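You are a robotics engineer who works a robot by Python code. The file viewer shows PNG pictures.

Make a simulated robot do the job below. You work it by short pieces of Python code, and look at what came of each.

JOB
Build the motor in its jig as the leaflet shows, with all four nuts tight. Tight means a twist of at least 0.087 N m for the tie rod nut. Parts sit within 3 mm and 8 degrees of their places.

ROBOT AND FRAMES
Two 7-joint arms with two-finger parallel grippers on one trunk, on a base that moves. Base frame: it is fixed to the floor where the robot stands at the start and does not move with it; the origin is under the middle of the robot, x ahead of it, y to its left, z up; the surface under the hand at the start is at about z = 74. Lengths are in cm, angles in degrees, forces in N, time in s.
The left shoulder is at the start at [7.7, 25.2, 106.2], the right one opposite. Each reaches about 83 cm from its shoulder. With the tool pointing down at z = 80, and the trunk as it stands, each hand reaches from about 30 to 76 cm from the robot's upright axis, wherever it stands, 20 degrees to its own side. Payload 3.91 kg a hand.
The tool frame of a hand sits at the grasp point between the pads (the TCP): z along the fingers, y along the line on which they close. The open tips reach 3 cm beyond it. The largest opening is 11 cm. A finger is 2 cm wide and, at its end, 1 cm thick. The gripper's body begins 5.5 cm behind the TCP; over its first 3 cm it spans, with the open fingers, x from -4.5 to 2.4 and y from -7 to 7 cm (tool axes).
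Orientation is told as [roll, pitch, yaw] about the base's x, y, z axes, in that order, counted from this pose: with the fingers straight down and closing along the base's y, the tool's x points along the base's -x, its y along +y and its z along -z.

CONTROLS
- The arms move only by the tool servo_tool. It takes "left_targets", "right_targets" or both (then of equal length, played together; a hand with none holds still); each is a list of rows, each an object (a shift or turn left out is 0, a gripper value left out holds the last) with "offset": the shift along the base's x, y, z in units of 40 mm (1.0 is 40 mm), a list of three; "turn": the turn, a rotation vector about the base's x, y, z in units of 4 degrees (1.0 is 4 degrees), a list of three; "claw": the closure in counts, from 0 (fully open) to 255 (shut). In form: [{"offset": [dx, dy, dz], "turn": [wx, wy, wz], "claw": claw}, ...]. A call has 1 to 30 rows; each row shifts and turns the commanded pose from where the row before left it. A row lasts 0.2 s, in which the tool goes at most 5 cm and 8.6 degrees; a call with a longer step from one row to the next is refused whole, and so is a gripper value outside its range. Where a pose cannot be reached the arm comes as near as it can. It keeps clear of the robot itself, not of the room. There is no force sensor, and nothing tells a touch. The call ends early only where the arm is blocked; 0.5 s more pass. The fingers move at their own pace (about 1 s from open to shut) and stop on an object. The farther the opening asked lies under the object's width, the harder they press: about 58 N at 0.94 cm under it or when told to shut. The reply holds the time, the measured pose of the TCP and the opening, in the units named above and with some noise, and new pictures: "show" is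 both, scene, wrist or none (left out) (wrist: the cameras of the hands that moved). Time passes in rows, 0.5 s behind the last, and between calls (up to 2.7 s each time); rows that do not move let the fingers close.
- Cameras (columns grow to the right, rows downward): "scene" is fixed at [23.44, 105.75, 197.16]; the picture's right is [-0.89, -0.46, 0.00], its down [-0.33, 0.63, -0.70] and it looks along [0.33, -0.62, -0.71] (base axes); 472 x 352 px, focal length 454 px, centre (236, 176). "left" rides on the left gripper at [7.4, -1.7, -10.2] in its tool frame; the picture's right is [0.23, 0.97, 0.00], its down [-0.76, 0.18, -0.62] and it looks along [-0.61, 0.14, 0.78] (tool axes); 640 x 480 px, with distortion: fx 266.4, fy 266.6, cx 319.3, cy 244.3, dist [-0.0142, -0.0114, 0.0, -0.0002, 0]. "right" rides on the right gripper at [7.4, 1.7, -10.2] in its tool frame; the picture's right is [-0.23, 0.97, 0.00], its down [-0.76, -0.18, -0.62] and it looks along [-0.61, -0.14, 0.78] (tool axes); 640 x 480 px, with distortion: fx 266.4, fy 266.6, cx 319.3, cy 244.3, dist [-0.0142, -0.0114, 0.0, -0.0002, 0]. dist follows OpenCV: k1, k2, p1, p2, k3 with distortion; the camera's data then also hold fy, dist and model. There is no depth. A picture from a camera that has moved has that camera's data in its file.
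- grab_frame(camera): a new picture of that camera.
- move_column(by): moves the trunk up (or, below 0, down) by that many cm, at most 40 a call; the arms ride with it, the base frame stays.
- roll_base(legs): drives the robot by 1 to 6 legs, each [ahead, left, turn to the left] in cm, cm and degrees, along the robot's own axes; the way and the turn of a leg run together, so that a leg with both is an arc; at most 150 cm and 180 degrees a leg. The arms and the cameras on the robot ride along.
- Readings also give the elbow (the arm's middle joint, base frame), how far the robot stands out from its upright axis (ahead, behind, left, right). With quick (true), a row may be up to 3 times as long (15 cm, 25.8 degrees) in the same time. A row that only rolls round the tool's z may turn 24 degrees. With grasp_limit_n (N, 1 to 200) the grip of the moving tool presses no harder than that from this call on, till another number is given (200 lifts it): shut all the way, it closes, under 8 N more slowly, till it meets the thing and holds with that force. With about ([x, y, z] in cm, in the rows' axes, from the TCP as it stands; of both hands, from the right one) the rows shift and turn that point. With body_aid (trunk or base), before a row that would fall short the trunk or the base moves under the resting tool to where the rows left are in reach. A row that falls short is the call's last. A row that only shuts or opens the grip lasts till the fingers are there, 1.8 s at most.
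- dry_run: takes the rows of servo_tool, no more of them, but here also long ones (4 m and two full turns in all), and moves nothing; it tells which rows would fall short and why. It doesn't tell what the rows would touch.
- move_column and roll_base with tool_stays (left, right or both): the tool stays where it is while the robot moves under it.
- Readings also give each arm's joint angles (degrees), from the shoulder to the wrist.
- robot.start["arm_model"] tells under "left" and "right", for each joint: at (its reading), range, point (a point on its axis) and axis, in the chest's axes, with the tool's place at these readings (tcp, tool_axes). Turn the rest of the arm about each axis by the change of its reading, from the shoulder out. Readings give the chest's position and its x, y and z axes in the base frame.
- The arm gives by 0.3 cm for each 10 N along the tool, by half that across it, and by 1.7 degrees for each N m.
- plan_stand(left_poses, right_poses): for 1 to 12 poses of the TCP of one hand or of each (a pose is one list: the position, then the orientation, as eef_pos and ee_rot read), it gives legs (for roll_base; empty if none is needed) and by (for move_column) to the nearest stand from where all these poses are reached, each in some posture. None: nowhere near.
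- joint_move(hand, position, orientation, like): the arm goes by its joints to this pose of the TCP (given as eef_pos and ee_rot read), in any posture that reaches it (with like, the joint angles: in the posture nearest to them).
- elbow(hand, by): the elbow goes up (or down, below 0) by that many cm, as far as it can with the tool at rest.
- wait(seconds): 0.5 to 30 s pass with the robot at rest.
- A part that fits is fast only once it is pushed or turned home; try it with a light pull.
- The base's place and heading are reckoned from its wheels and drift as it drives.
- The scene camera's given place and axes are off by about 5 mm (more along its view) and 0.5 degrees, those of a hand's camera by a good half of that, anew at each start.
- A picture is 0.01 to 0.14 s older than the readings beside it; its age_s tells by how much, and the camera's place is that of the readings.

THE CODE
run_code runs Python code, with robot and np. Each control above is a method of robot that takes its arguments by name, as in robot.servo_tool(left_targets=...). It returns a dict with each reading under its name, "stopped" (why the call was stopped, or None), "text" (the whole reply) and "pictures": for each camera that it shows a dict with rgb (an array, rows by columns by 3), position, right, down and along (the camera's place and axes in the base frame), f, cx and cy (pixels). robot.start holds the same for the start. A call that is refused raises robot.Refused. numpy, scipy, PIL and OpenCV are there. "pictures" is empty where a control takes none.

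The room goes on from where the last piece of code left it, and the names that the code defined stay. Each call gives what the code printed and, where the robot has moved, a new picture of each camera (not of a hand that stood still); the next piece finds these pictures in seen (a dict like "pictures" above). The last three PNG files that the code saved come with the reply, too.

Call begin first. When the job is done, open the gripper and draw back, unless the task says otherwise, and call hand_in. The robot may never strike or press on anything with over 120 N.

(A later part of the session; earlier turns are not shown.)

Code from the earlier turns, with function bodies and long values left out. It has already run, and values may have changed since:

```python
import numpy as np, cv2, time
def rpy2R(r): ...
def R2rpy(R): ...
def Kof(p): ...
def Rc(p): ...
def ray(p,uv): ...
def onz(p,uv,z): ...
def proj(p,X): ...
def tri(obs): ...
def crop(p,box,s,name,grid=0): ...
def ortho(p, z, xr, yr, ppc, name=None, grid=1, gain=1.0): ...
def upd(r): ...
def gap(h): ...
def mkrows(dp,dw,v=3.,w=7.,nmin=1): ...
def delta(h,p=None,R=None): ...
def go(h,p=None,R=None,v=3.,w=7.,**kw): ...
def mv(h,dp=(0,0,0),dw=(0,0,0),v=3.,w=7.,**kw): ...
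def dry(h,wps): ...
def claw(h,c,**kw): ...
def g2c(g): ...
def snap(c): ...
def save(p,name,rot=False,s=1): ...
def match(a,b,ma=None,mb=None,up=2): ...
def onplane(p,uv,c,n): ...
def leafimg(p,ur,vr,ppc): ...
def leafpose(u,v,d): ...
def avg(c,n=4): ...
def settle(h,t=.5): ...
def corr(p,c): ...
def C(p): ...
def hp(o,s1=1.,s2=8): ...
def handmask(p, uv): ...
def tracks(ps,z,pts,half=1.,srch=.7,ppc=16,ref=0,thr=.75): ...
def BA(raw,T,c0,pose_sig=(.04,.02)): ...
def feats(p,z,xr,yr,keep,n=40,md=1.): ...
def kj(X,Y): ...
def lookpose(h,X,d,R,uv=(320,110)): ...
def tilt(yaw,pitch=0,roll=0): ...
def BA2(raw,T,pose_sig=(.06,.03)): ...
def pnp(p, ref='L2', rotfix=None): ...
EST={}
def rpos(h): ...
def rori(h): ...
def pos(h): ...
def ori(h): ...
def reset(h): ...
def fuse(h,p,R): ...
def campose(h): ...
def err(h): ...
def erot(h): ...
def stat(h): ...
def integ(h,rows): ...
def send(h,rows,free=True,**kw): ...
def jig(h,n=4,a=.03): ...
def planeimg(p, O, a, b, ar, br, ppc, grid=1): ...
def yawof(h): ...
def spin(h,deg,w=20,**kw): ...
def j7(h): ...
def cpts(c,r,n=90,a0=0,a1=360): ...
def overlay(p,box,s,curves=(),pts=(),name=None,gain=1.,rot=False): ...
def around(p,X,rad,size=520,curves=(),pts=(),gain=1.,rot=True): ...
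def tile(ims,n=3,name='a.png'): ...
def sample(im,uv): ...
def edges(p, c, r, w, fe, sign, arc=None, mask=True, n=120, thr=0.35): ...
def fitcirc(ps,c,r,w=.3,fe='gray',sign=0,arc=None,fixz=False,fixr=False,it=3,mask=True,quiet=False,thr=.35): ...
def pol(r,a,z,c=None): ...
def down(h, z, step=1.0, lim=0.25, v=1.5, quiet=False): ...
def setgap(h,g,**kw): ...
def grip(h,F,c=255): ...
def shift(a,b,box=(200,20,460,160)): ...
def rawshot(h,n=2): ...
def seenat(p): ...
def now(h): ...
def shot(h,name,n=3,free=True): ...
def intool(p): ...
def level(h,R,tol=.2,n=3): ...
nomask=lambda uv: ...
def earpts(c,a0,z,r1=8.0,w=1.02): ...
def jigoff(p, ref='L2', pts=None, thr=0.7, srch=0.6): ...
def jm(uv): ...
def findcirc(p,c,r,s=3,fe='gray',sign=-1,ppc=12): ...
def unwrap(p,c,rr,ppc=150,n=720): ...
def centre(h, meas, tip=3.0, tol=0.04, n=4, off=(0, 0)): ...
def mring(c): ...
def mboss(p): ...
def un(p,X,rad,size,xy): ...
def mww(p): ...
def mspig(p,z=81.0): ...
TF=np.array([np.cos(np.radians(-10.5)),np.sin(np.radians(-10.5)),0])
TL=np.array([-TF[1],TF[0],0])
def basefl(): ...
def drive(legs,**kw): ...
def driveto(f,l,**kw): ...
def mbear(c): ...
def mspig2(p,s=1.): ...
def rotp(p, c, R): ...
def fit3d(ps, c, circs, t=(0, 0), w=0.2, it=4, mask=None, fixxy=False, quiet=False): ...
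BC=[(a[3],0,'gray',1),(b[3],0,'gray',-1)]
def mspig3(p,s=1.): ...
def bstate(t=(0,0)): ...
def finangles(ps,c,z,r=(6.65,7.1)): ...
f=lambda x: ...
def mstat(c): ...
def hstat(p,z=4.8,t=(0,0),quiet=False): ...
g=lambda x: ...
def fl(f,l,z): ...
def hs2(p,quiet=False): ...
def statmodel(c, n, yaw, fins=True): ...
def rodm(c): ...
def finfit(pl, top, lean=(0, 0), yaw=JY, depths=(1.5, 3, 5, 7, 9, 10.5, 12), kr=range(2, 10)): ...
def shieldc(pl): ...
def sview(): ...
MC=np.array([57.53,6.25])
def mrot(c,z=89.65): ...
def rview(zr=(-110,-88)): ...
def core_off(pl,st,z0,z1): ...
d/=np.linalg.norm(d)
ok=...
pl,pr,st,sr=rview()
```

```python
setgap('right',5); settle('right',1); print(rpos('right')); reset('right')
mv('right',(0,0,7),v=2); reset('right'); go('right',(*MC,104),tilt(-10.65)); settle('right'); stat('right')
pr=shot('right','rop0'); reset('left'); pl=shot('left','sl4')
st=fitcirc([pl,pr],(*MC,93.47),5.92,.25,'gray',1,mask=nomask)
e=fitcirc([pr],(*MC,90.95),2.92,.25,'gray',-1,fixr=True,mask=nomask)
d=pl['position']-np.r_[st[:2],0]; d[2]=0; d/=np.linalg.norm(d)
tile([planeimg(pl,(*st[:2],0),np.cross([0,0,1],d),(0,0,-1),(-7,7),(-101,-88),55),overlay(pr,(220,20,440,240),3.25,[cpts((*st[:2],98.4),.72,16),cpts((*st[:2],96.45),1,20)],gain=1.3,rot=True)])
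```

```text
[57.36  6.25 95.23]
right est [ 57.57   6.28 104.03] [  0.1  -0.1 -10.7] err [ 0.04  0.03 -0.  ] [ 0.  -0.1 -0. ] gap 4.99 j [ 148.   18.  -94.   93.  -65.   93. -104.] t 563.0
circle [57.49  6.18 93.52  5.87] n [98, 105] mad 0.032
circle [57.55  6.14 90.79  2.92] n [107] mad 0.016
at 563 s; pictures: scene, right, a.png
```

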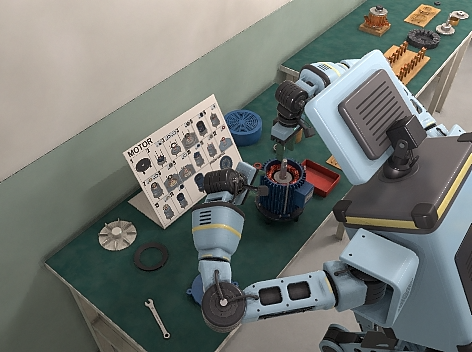

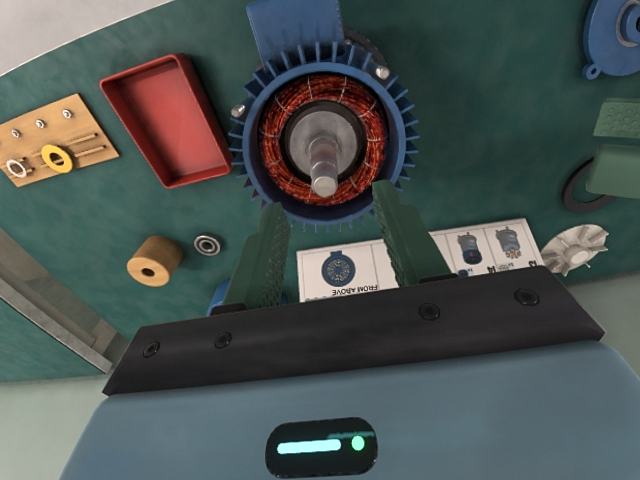

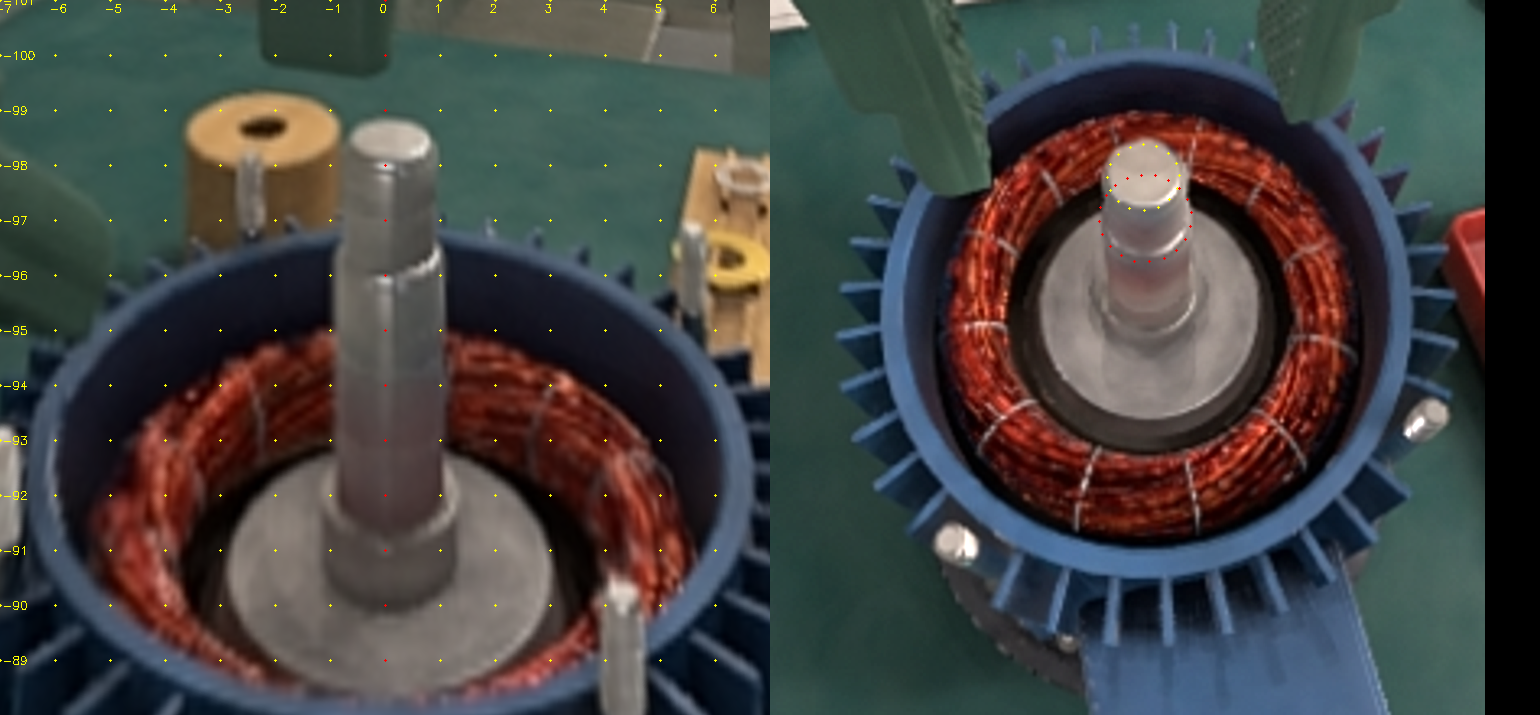

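```python
MC=np.array([57.47,6.19])
go('right',(52,-20,104),tilt(-60)); YW=np.array([47.25,-33.2,75.56]); go('right',(*YW[:2],92),tilt(-100.65)); go('right',(*YW[:2],79.8),v=2); settle('right'); stat('right')
def myw(p):
    k=findcirc(p,YW,1.04,1.2,'gray',1); return fitcirc([p],k,1.04,.2,'gray',1,fixz=True,mask=nomask,quiet=True)
p,x=centre('right',myw,tol=.06)
down('right',78.25,step=.8,lim=.2)
p=shot('right','tmp'); print(myw(p),p['tcp'])
im1=overlay(p,(250,130,410,270),4.5,[],gain=1.1,rot=True)
grip('right',15); p0=shot('right','yg0')
mv('right',(0,0,2),v=1); settle('right'); p=shot('right','yg1'); stat('right')
YC=[(1.04,0,'gray',1),(2.19,0,'gray',-1)]
print(p0['tcp']); hy=fit3d([intool(p)],(0,0,-2.7),YC)
tile([im1,overlay(p,(250,130,410,270),4.5,[],gain=1.1,rot=True)])
```

```text
right est [ 47.2  -33.31  79.74] [   0.1   -0.2 -100.4] err [-0.03 -0.09 -0.03] [-0. -0.  0.] gap 4.99 j [ 133.   78. -117.  109.  -93.   74.  -58.] t 569.6
  tcp [ 47.18 -33.26  79.67] [   0.1   -0.2 -100.4] target [ 47.33 -33.29  75.56   1.05] d [ 0.14 -0.03]
  tcp [ 47.37 -33.3   79.69] [   0.1   -0.2 -100.4] target [ 47.38 -33.29  75.56   1.05] d [0.01 0.02]
z 78.91 [-0.08  0.05 -0.05] [-0. -0.  0.]
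z 78.25 [-0.08  0.03  0.12] [-0. -0.  0.]
[ 47.34 -33.29  75.56   1.06] [ 47.29 -33.29  78.34]
grip gap 4.12
right est [ 47.37 -33.26  80.27] [   0.1   -0.2 -100.4] err [0.06 0.08 0.01] [-0.  0.  0.] gap 4.12 j [ 133.   78. -115.  109.  -93.   75.  -58.] t 574.1
[ 47.29 -33.29  78.33]
fit3d [-0.05 -0.01 -2.74  0.14  0.05] n 217 mad 0.02
at 574 s; pictures: scene, right, a.png
```

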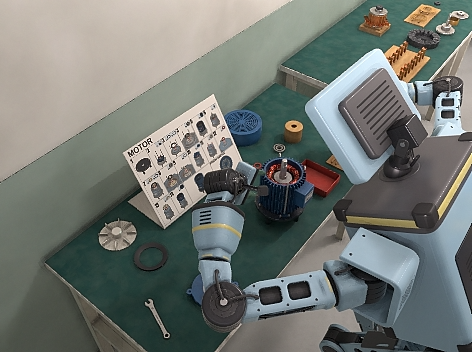

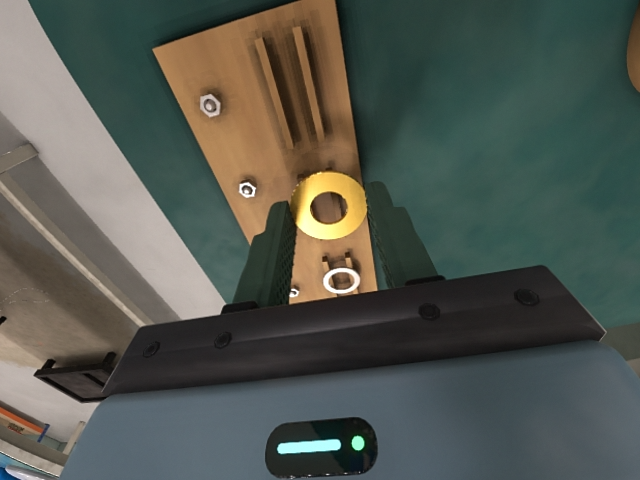

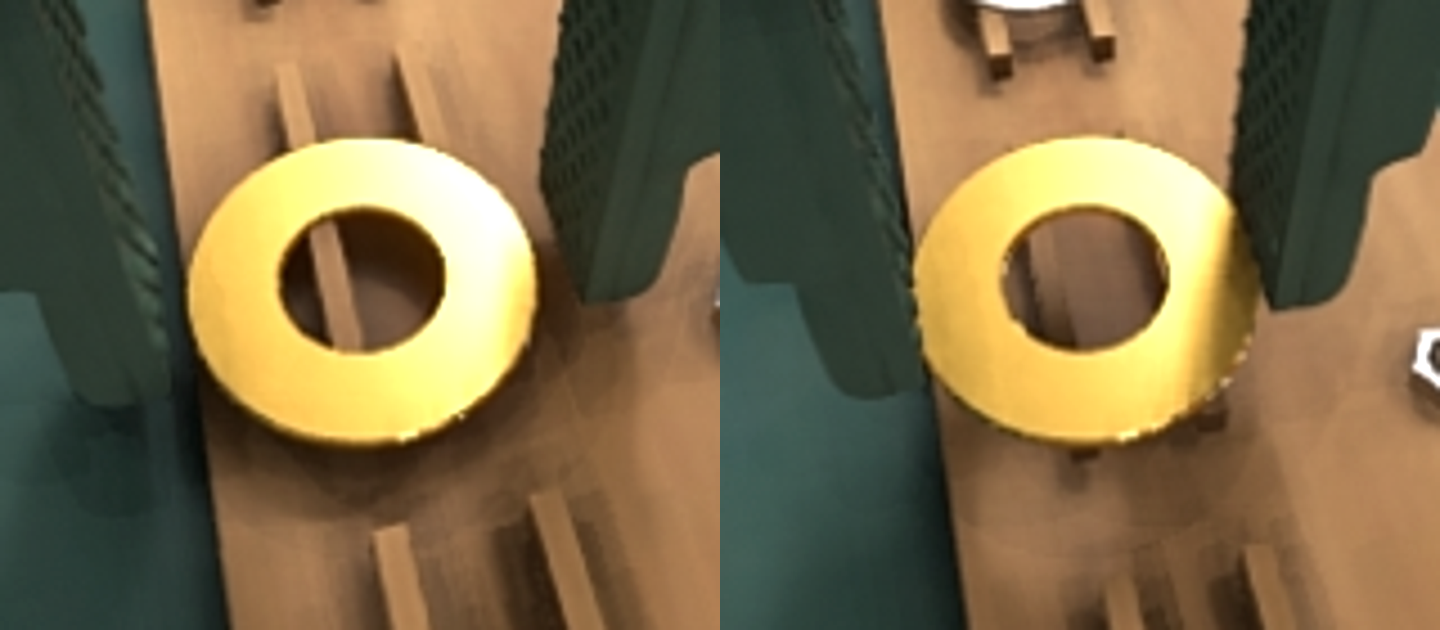

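```python
go('right',(48,-30,104)); go('right',(52,-15,104),tilt(-10.65)); go('right',(*MC,103),tilt(-10.65)); go('right',(*MC,101.9),v=1); settle('right'); stat('right')
def mrim(p):
    k=findcirc(p,(*MC,93.47),5.9,1,'gray',1); return fitcirc([p],k,5.9,.2,'gray',1,fixr=True,mask=nomask,quiet=True)
p,x=centre('right',mrim,off=(.05,-.01),tol=.04)
def side(zr=(-103,-91),xr=(-5,5),ppc=65,c=None):
    reset('left'); pl=shot('left','sl4'); c=MC if c is None else c
    d=pl['position']-np.r_[c,0]; d[2]=0; d/=np.linalg.norm(d)
    return planeimg(pl,(*c,0),np.cross([0,0,1],d),(0,0,-1),xr,zr,ppc)
tile([side(),overlay(p,(250,110,410,270),4.9,[],gain=1.2,rot=True)])
```

```text
right est [ 57.44   6.21 101.96] [ -0.1  -0.  -10.6] err [-0.04  0.03  0.1 ] [ 0.  -0.1  0. ] gap 4.12 j [ 143.   19.  -91.   95.  -70.   94. -102.] t 582.4
  tcp [ 57.47   6.23 102.05] [ -0.1  -0.1 -10.6] target [57.56  6.21 93.58  5.9 ] d [ 0.13 -0.01]
  tcp [ 57.54   6.18 101.97] [ -0.1  -0.1 -10.6] target [57.54  6.14 93.47  5.9 ] d [ 0.04 -0.04]
  tcp [ 57.65   6.16 101.93] [ -0.1  -0.1 -10.6] target [57.59  6.19 93.45  5.9 ] d [-0.01  0.03]
at 583 s; pictures: scene, right, a.png
```

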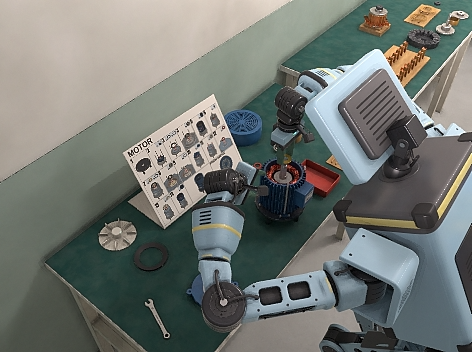

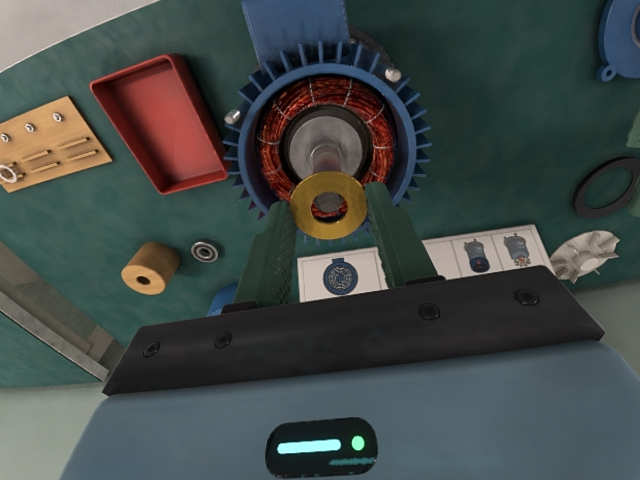

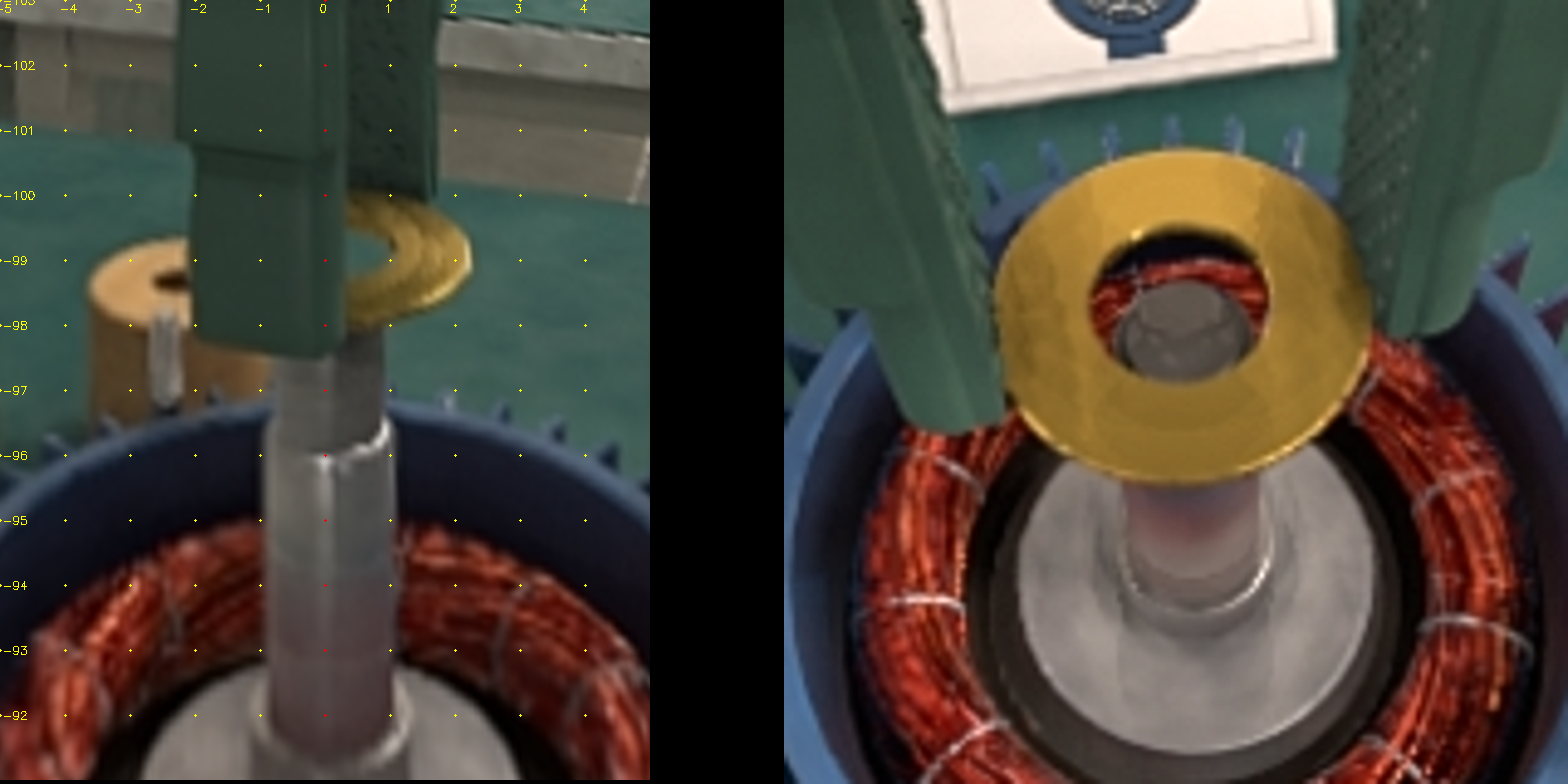

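```python
def thread_on(h,zs,circs,h0,meas,off,tl=4):
    # go down through the heights zs, re-centring, and stop if the held ring tilts or slips
    for z,cen in zs:
        send(h,mkrows((0,0,z-pos(h)[2]),(0,0,0),v=.5),free=False)
        p=shot(h,'tmp',free=False); x=meas(p); y=fit3d([intool(p)],h0[:3],circs,t=h0[3:5],quiet=True,w=.15)
        c=p['tcp']+p['R']@np.array([off[0],off[1],3]); d=x[:2]-c[:2]
        print('z %.2f'%pos(h)[2],'ez %.2f'%(p['tcp'][2]-pos(h)[2]),'d',d.round(2),'held',y.round(2))
        if np.linalg.norm(y[3:5]-h0[3:5])>tl or y[2]-h0[2]>.25 or p['tcp'][2]-pos(h)[2]>.3: return False,p
        if cen and np.abs(d).max()>.03: send(h,mkrows((*np.clip(d*.7,-.1,.1),0),(0,0,0)),free=False)
    return True,p
YC2=[(2.19,0,'yellow',-1)]
hy=fit3d([intool(p)],(-.05,0,-2.74),YC2,w=.15)
ok,p=thread_on('right',[(100.6,1),(99.8,1),(99.6,1),(99.4,1),(99.2,0),(98.9,0),(98,1),(96.5,1),(95.3,0)],YC2,hy,mrim,(.05,-.01),tl=6)
tile([side((-101,-90)),overlay(p,(250,110,410,270),4.5,[],gain=1.2,rot=True)])
```

```text
fit3d [-0.1   0.02 -2.7  -0.78 -1.09] n 116 mad 0.02
z 100.60 ez 0.00 d [-0.07  0.11] held [-0.1   0.03 -2.7  -0.77 -1.23]
z 99.80 ez -0.06 d [-0.05 -0.02] held [-0.12  0.02 -2.67 -0.31 -0.96]
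z 99.60 ez 0.10 d [-0.04 -0.02] held [-0.1   0.02 -2.71 -0.32 -1.35]
z 99.40 ez 0.15 d [ 0.09 -0.06] held [-0.01 -0.01 -2.88 -1.02 -3.31]
z 99.20 ez -0.03 d [0.05 0.03] held [-0.05 -0.   -2.8  -0.35 -2.53]
z 98.90 ez -0.04 d [0.03 0.05] held [-0.09  0.01 -2.71  0.89 -2.77]
z 98.00 ez 0.01 d [0.02 0.04] held [-0.04 -0.   -2.83  0.18 -2.23]
z 96.50 ez 0.02 d [-0.04 -0.01] held [-0.05 -0.01 -2.8  -0.41 -2.  ]
z 95.30 ez -0.07 d [-0.07 -0.02] held [-0.05  0.01 -2.77 -0.1  -2.79]
at 592 s; pictures: scene, right, a.png
```

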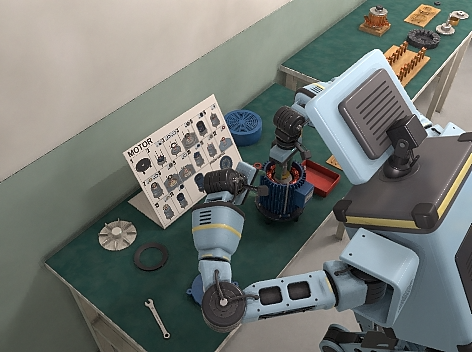

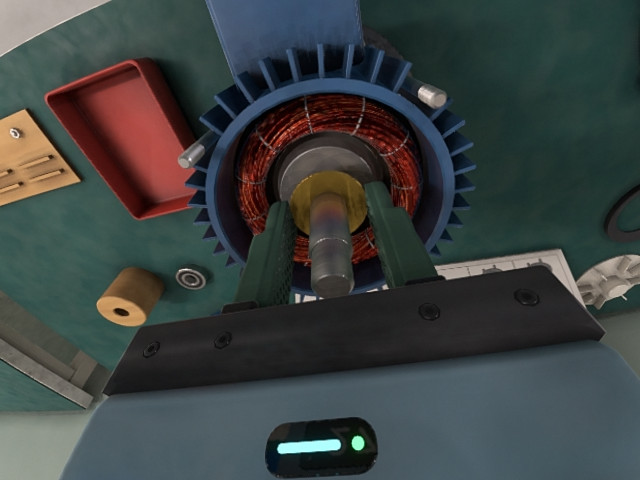

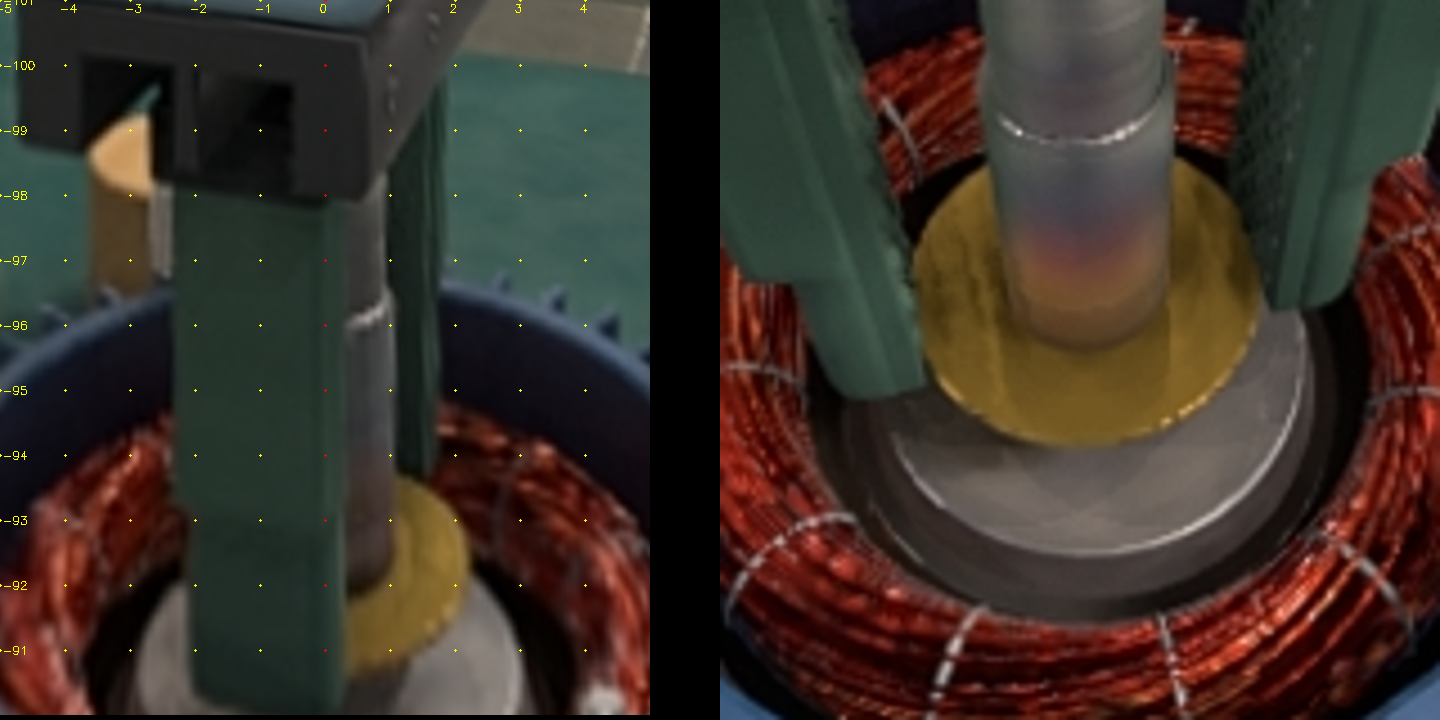

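```python
send('right',mkrows((0,0,-.12),(0,0,0)),free=False); setgap('right',5); settle('right'); mv('right',(0,0,8),v=2); settle('right')
p=shot('right','yp1'); x=mrim(p); print(x); y=fit3d([p],(*x[:2],92.35),YC2,w=.25)
tile([side((-100,-89)),overlay(p,(250,70,410,230),4.5,[],gain=1.2,rot=True)])
go('right',(52,-22,106),tilt(-30))
R1=np.array([86.25,43.75])
dry('left',[((62,35,104),tilt(0)),((*R1,90),tilt(20)),((*R1,77.2),None)])
```

```text
[57.54  6.16 93.48  5.9 ]
fit3d [57.51  6.18 92.4  -0.15  1.46] n 97 mad 0.019
every row is in reach
at 598 s; pictures: scene, right, a.png
```

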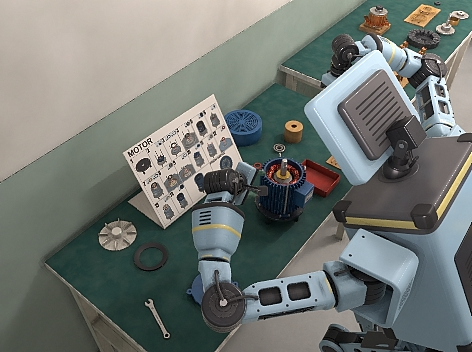

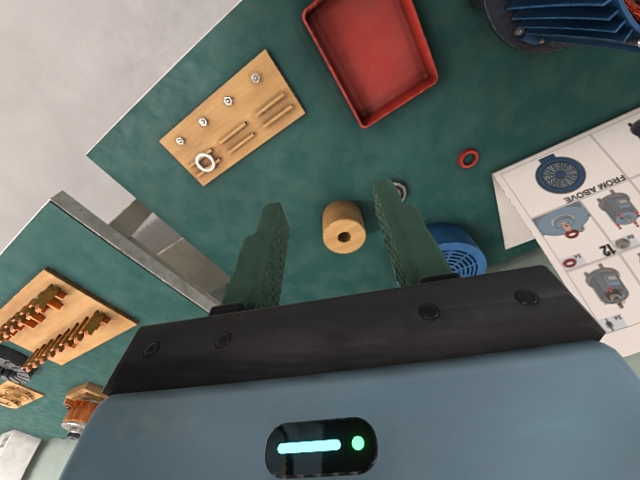

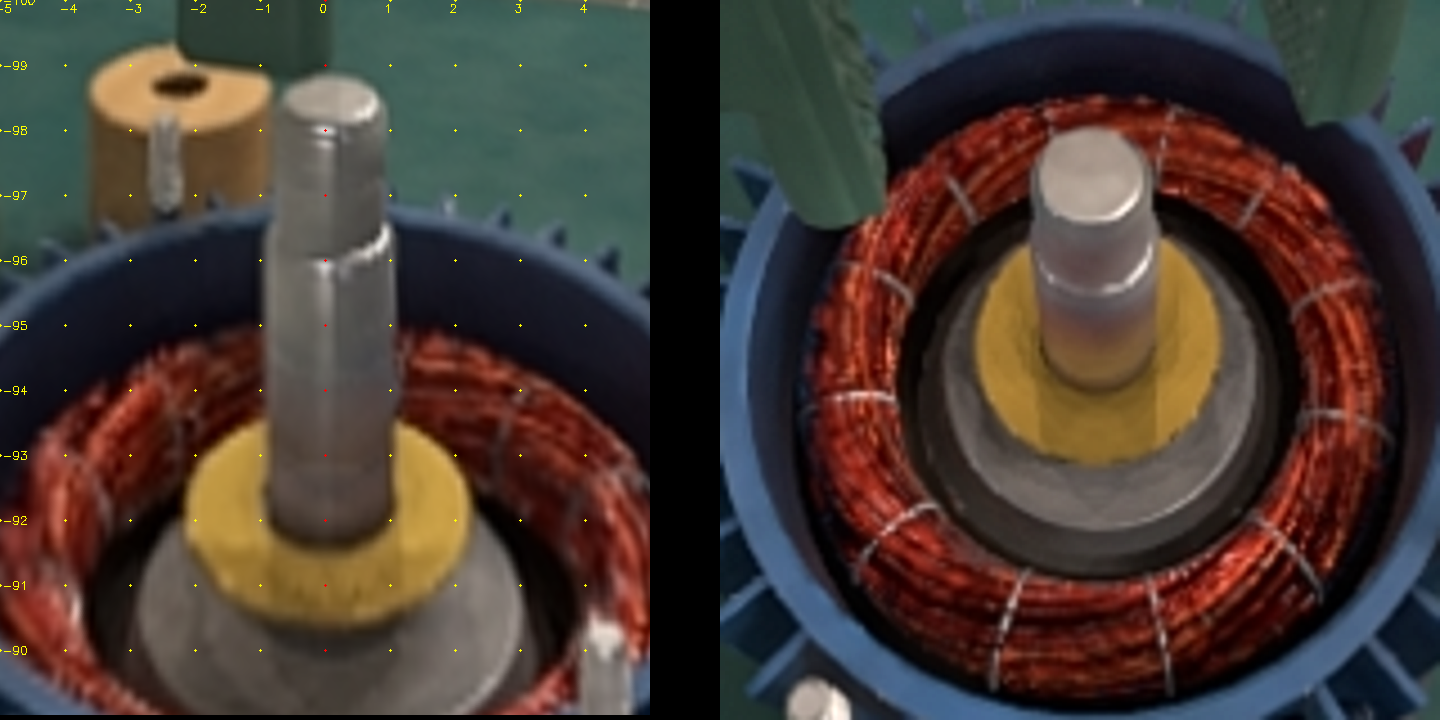

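```python
reset('left'); go('left',(62,35,104),tilt(0)); setgap('left',11,grasp_limit_n=200); go('left',(*R1,90),tilt(20)); go('left',(*R1,82),v=2); settle('left',1); stat('left')
p=shot('left','tmp'); k=findcirc(p,(*R1,74.3),3.77,9,'ngreen',1); print(k)
go('left',(*k[:2],78.4),v=1.5); settle('left'); level('left',tilt(20))
p,x=centre('left',mring(k),tol=.05)
down('left',77.48,step=.45,lim=.2)
p=shot('left','tmp'); print(mring(x)(p),p['tcp'])
grip('left',15); p0=shot('left','rg0')
mv('left',(0,0,2),v=1); settle('left'); p=shot('left','rg1'); stat('left')
for q in(p0,p):
    q=intool(q); hr=fitcirc([q],(0,0,-3.1),3.77,.3,'ngreen',1,fixr=True,mask=nomask)
```

```text
left est [86.31 43.7  81.97] [-0.1  0.  19.9] err [ 0.06 -0.02 -0.01] [-0. -0. -0.] gap 11.0 j [ 118.   22.  -92.   22.  -88.   84. -151.] t 606.3
[85.91 43.74 74.3 ]
  tcp [86.04 43.78 78.47] [-0.1  0.  19.9] target [85.99 43.83 74.3   3.74] d [-0.05  0.05]
  tcp [86.03 43.8  78.47] [-0.1  0.  19.9] target [85.98 43.84 74.3   3.74] d [-0.05  0.05]
  tcp [85.99 43.74 78.33] [-0.1 -0.1 19.8] target [86.   43.85 74.3   3.73] d [0.01 0.11]
  tcp [85.98 43.94 78.39] [-0.1 -0.1 20. ] target [85.97 43.88 74.3   3.75] d [-0.02 -0.06]
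z 77.96 [ 0.   -0.11 -0.05] [-0.1 -0.   0.1]
z 77.51 [-0.06 -0.1   0.04] [-0.1 -0.   0.1]
z 77.48 [-0.   -0.08 -0.06] [-0.1 -0.   0.1]
[86.01 43.88 74.3   3.73] [85.93 43.88 77.44]
grip gap 10.34
left est [85.91 43.91 79.47] [-0.1 -0.  19.9] err [-0.05 -0.06 -0.05] [-0.1  0.   0.1] gap 10.34 j [ 115.   24.  -92.   26.  -88.   82. -149.] t 613.2
circle [ 0.15  0.02 -3.26  3.77] n [120] mad 0.014
circle [ 0.2   0.04 -3.43  3.77] n [120] mad 0.018
at 613 s; pictures: scene, left
```

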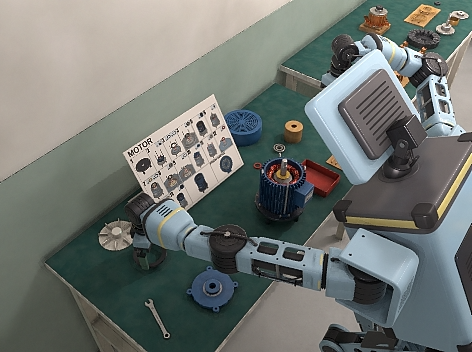

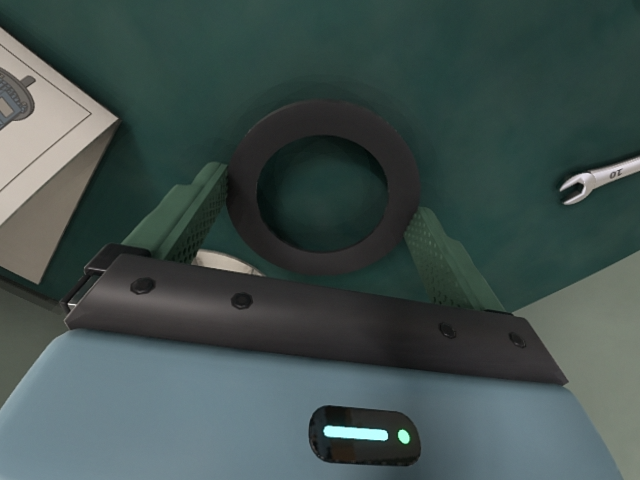

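```python
g=lambda x:np.clip(cv2.cvtColor(x,cv2.COLOR_RGB2GRAY)*3.,0,255).astype('u1')
im1=crop(np.dstack([g(p0['rgb']),g(p['rgb']),g(p['rgb'])]),(200,80,450,290),3,None)[::-1,::-1]
go('left',(80,43,92),v=2); go('left',(66,32,104),tilt(0),v=2.5); go('left',(*MC,104),tilt(-10.65),v=2.5); go('left',(*MC,97.3),v=1.5); settle('left'); stat('left')
p=shot('left','rg2'); print(mrim(p))
tile([im1,overlay(p,(180,50,470,290),2.8,[cpts(mrim(p)[:3],5.9,60)],gain=1.5,rot=True)])
```

```text
left est [57.48  6.19 97.28] [  0.    0.3 -10.6] err [ 0.03  0.01 -0.06] [-0.  0.  0.] gap 10.34 j [ 135.    6.  -89.   87.  -77.   93. -100.] t 621.9
[57.35  6.21 93.72  5.9 ]
at 622 s; pictures: scene, left, a.png
```

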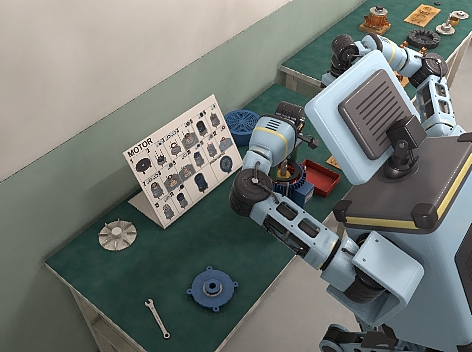

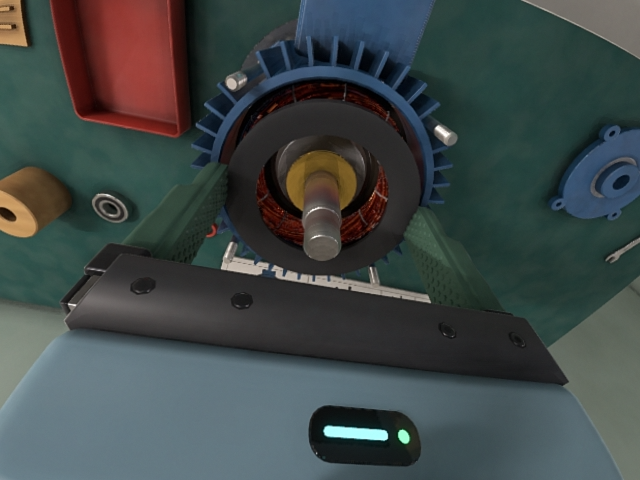

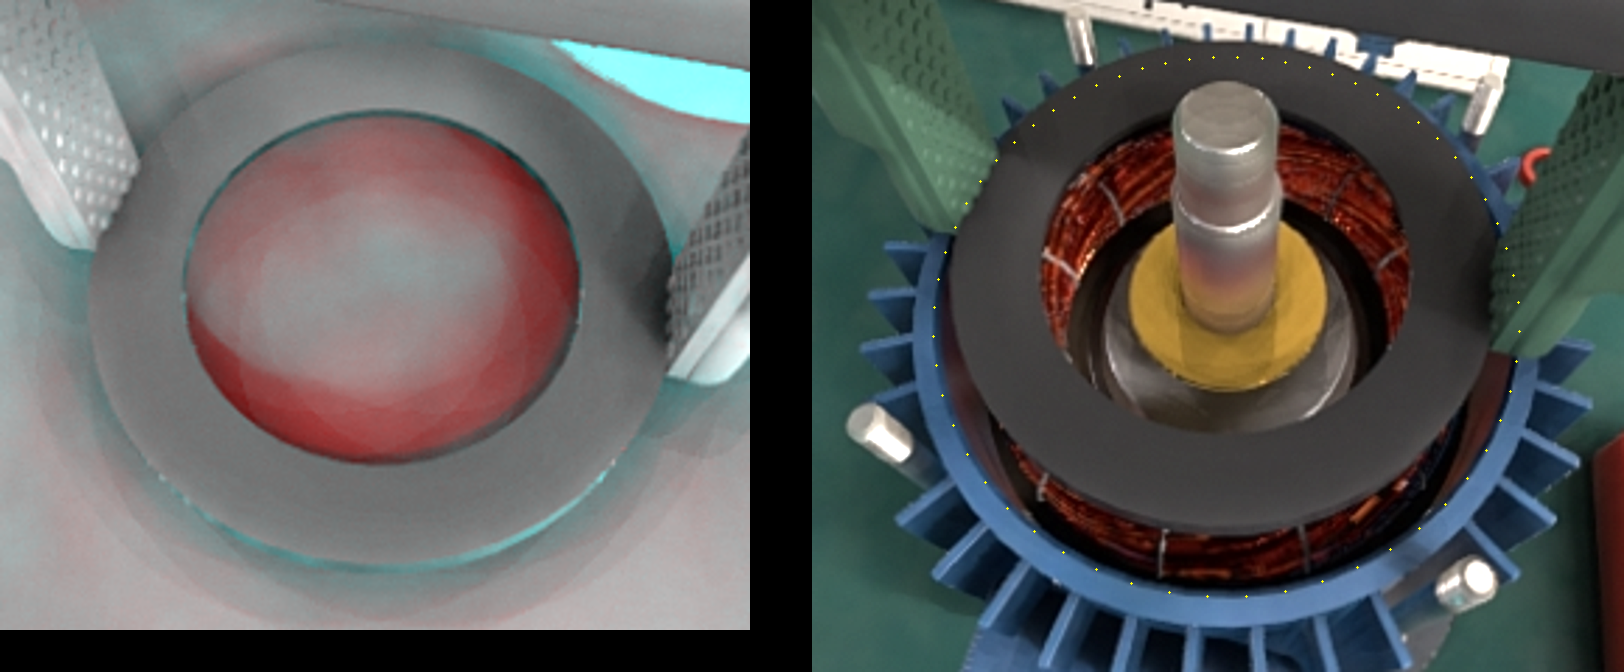

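```python
def mrim2(p): return fitcirc([p],(*MC,93.47),5.9,.25,'gray',1,fixr=True,fixz=True,arc=(0,72),mask=nomask,quiet=True)
go('left',(MC[0]-.05,MC[1],96.72),tilt(-10.65),v=1)
p,x=centre('left',mrim2,off=(-.07,0),tol=.05); print(fitcirc([p],(*MC,92.38),2.19,.2,'yellow',-1,fixz=True,mask=nomask))
setgap('left',11); settle('left',1); mv('left',(0,0,6),v=2); settle('left')
p=shot('left','rp3'); x=mrim(p); print(x)
y=fitcirc([p],(*x[:2],92.1),3.78,.4,'red',-1,mask=nomask)
save(overlay(p,(210,30,440,250),4,[cpts((*x[:2],92.12),3.78,40),cpts((*x[:2],92.65),5.31,60)],gain=1.8,rot=True),'a.png')
```

```text
tcp [57.54  6.19 96.79] [ -0.    0.3 -10.6] target [57.47  6.18 93.47  5.9 ] d [-0.12  0.01]
  tcp [57.36  6.18 96.74] [  0.    0.3 -10.6] target [57.41  6.15 93.47  5.9 ] d [-0.   -0.01]
circle [57.46  6.13 92.38  2.19] n [97] mad 0.019
[57.46  6.13 92.38  2.19]
[57.51  6.18 93.45  5.9 ]
circle [ 49.92   5.59 113.11   0.  ] n [85] mad 0.0
at 626 s; pictures: scene, left, a.png
```

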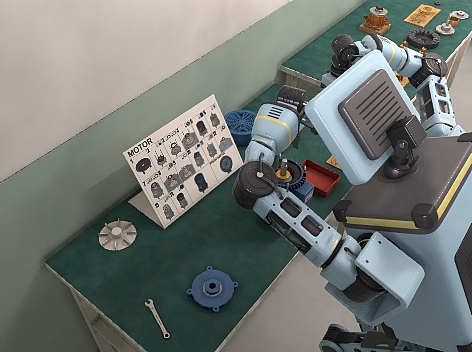

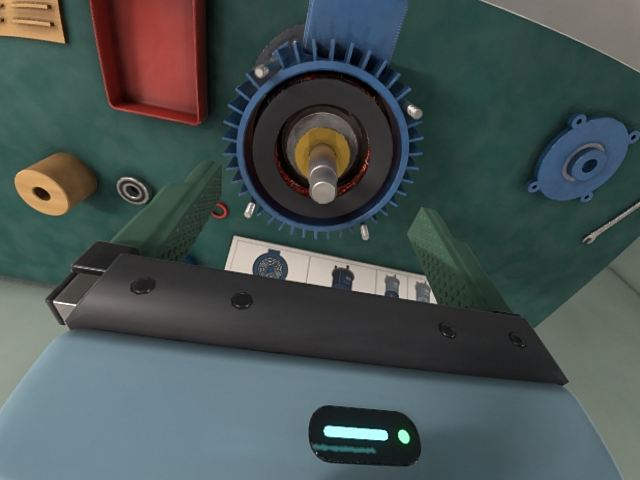

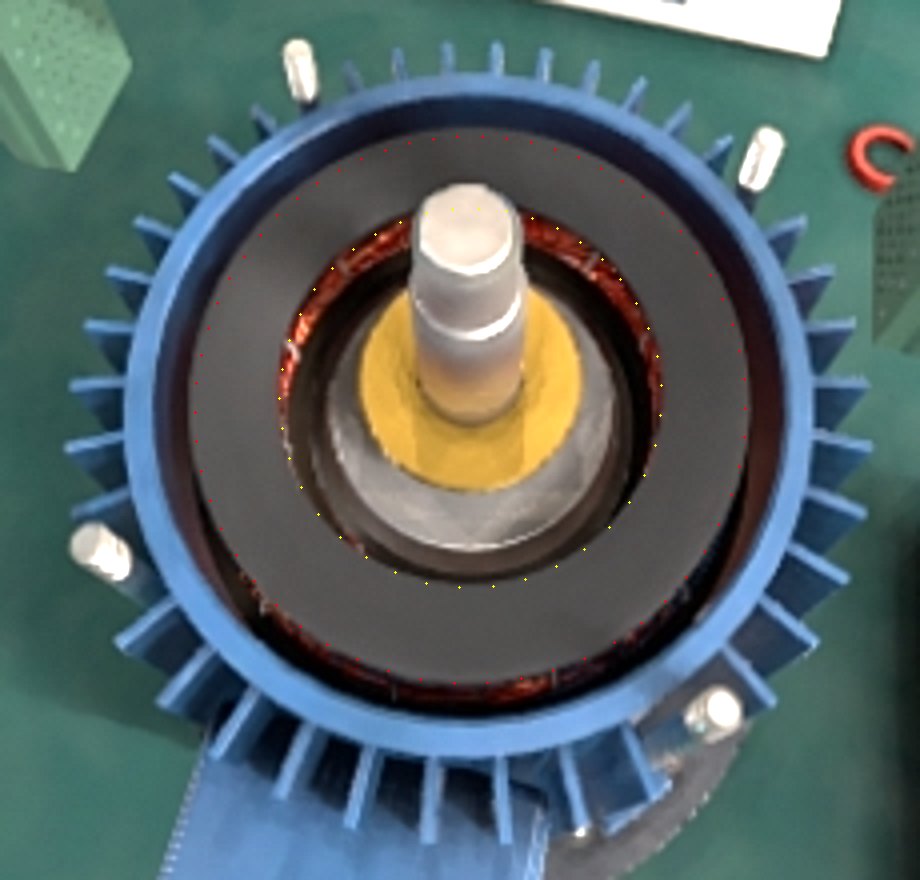

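```python
print(fit3d([p],(*x[:2],92.95),[(5.31,0,'gray',-1),(3.78,-.55,'gray',1,(0,70))],w=.2))
mv('left',(0,6,3)); PS,RS=lookpose('left',(57.5,6.2,92),33,tilt(-10,0,-58),uv=(320,115)); go('left',(60,22,106),tilt(-10)); go('left',PS,RS); setgap('left',8); stat('left')
B2c=np.array([70.4,-23.05,75.4])
reset('right'); setgap('right',6.2); go('right',(*B2c[:2],92),tilt(-40)); go('right',(*B2c[:2],81),v=2); settle('right',1)
p=shot('right','tmp'); k=findcirc(p,B2c,1.95,8,'gray',1); print(k)
assert np.linalg.norm(k-B2c)<1
go('right',(*k[:2],79.2),v=1); level('right',tilt(-40))
p,x=centre('right',mbear(k),tol=.05)
down('right',77.55,step=.9,lim=.2)
grip('right',45); p0=shot('right','bg0')
mv('right',(0,0,2),v=1); settle('right'); p=shot('right','bg1'); stat('right')
hb=fit3d([intool(p)],(0,0,-2.15),BC); print(p0['tcp'],R2rpy(p0['R']))
```

```text
fit3d [57.47  6.19 93.12 -0.01  0.39] n 158 mad 0.017
[57.47  6.19 93.12 -0.01  0.39]
left est [ 61.01  24.54 103.58] [-57.8   0.1  -9.7] err [ 0.09  0.05 -0.02] [0.  0.  0.1] gap 8.01 j [ 113.   58.  -65.  110.  -52.   62. -133.] t 632.6
[ 70.49 -22.88  75.4 ]
  tcp [ 70.44 -22.81  79.19] [ -0.1   0.  -40. ] target [ 70.43 -22.85  75.4    1.95] d [-0.01 -0.04]
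z 78.30 [ 0.05  0.03 -0.06] [ 0.1 -0.  -0.1]
z 77.55 [ 0.09 -0.03  0.03] [ 0.1 -0.  -0.1]
grip gap 4.54
right est [ 70.49 -22.9   79.54] [ -0.    0.1 -40. ] err [ 0.07 -0.18 -0.04] [ 0. -0. -0.] gap 4.54 j [ 120.   33. -101.   59.  -85.   78. -124.] t 642.8
fit3d [-0.04  0.01 -2.15  0.22 -0.32] n 240 mad 0.008
[ 70.52 -22.85  77.57] [ -0.09   0.08 -39.98]
at 643 s; pictures: scene, right, left
```

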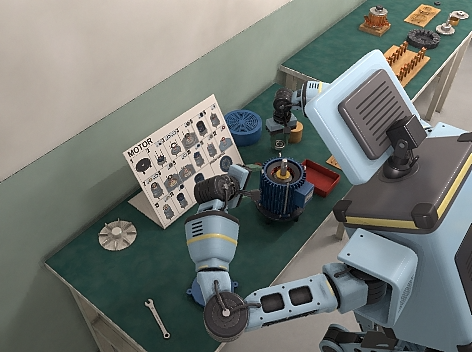

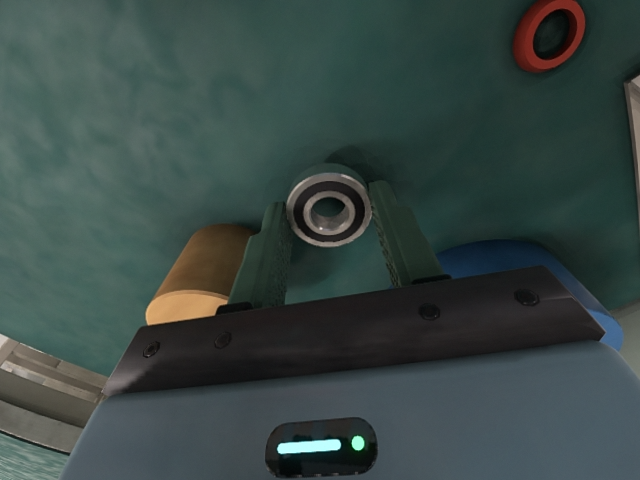

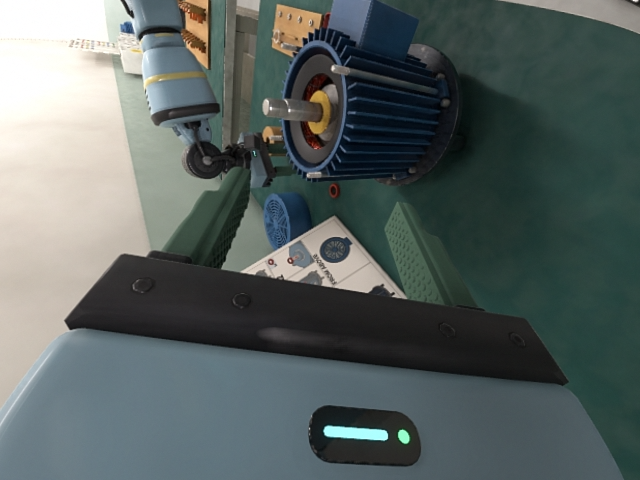

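```python
go('right',(68,-22,104)); go('right',(*MC,104.5),tilt(-10.65)); go('right',(*MC,102.6),v=1); settle('right'); level('right',tilt(-10.65)); stat('right')
p,x=centre('right',mrim,off=(.03,.01),tol=.04)
im0=side((-103,-93),ppc=55)
BC1=[(1.95,0,'gray',1,(0,125)),(1.41,0,'gray',-1,(0,110))]
hb=fit3d([intool(p)],hb[:3],BC1,w=.15)
ok,p=thread_on('right',[(101.5,1),(100.6,1),(100.3,1),(100.15,1),(100.0,1),(99.85,0),(99.7,0),(99.4,0)],BC1,hb,mrim,(.03,.01),tl=3)
tile([im0,side((-103,-93),ppc=55),overlay(p,(250,120,410,280),3.4,[],gain=1.2,rot=True)])
```

```text
right est [ 57.54   6.23 102.6 ] [  0.    0.1 -10.8] err [0.09 0.08 0.02] [ 0.  0. -0.] gap 4.54 j [ 141.   18.  -87.   94.  -71.   97. -102.] t 649.2
  tcp [ 57.65   6.3  102.61] [  0.    0.  -10.8] target [57.59  6.16 93.49  5.9 ] d [-0.03 -0.15]
  tcp [ 57.56   6.13 102.64] [ -0.1   0.  -10.8] target [57.54  6.12 93.45  5.9 ] d [ 0.01 -0.03]
fit3d [-0.04  0.01 -2.16  0.06  0.19] n 156 mad 0.009
z 101.50 ez -0.05 d [ 0.01 -0.07] held [-0.04  0.01 -2.16  0.08  0.4 ]
z 100.60 ez 0.05 d [-0.01 -0.07] held [-0.04  0.01 -2.16  0.13  0.38]
z 100.30 ez 0.02 d [-0.07  0.02] held [-0.05  0.01 -2.15  0.17  0.36]
z 100.15 ez -0.06 d [0.08 0.04] held [-0.04  0.01 -2.16  0.15  0.11]
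z 100.00 ez -0.10 d [ 0.02 -0.01] held [-0.04  0.01 -2.15  0.14  0.23]
z 99.85 ez -0.05 d [ 0.01 -0.  ] held [-0.04  0.01 -2.16  0.24  0.31]
z 99.70 ez 0.01 d [ 0.01 -0.06] held [-0.05  0.01 -2.15  0.09  0.23]
z 99.40 ez -0.10 d [ 0.02 -0.04] held [-0.04  0.01 -2.16  0.18  0.34]
at 656 s; pictures: scene, right, a.png
```

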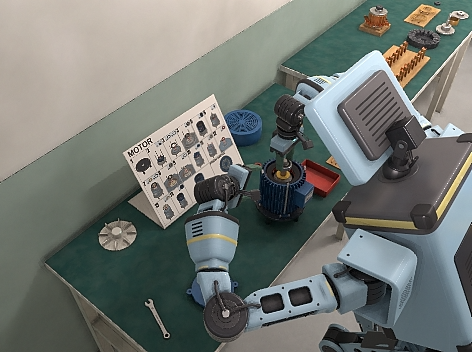

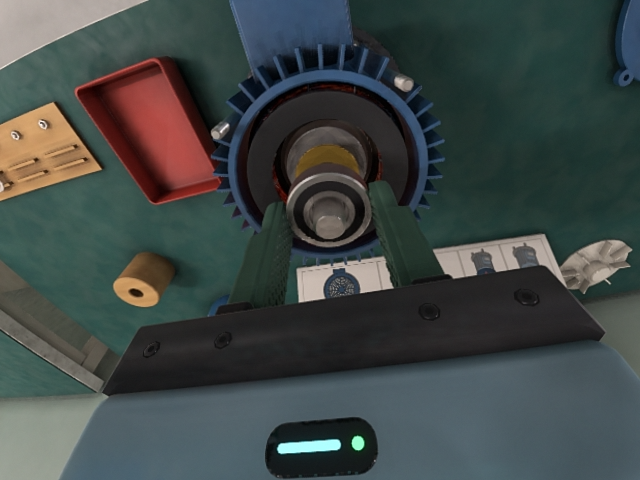

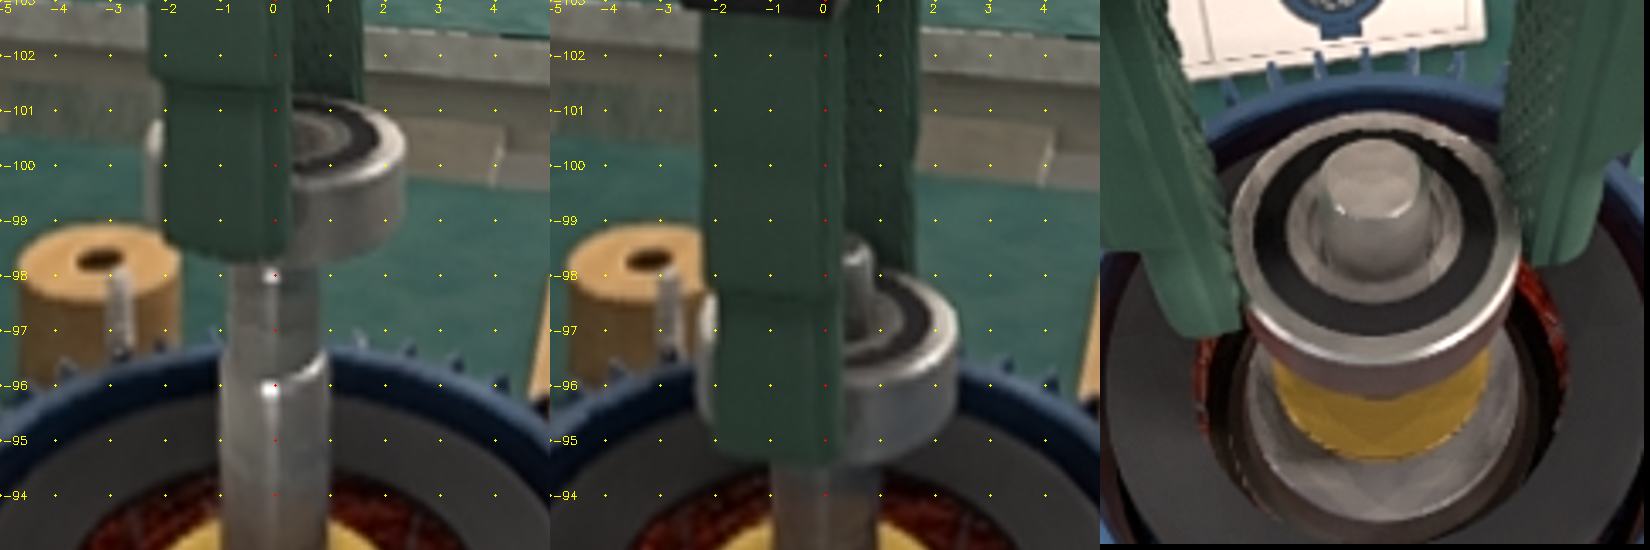

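```python
settle('right'); stat('right')
assert abs(rpos('right')[2]-99.4)<.4 and gap('right')<4.7
ok,p=thread_on('right',[(98.4,1),(97.3,1),(96.3,0),(96.0,0),(95.8,0),(95.6,0),(95.4,0)],BC1,hb,mrim,(.03,.01),tl=3)
print(p['tcp'])
tile([side((-100,-90),ppc=55),overlay(p,(250,120,410,280),3.4,[],gain=1.2,rot=True)])
```

```text
right est [57.54  6.06 99.4 ] [  0.    0.1 -10.8] err [-0.04  0.08 -0.1 ] [-0.1 -0.1 -0. ] gap 4.54 j [ 138.   19.  -89.   96.  -74.   95. -100.] t 656.9
z 98.40 ez -0.05 d [-0.02 -0.05] held [-0.04  0.01 -2.17  0.07  0.37]
z 97.30 ez -0.13 d [-0.03 -0.02] held [-0.04  0.01 -2.17  0.06  0.42]
z 96.30 ez 0.11 d [-0.01  0.  ] held [-0.04  0.01 -2.17  0.12  0.41]
z 96.00 ez 0.03 d [-0.03 -0.  ] held [-0.05  0.01 -2.16  0.23  0.58]
z 95.80 ez 0.05 d [ 0.   -0.04] held [-0.04  0.01 -2.17  0.2   0.44]
z 95.60 ez 0.14 d [-0.01 -0.01] held [-0.04  0.01 -2.17  0.21  0.61]
z 95.40 ez 0.40 d [-0.   -0.02] held [-0.04  0.01 -2.17  0.07  0.37]
[57.57  6.12 95.8 ]
at 662 s; pictures: scene, right, a.png
```

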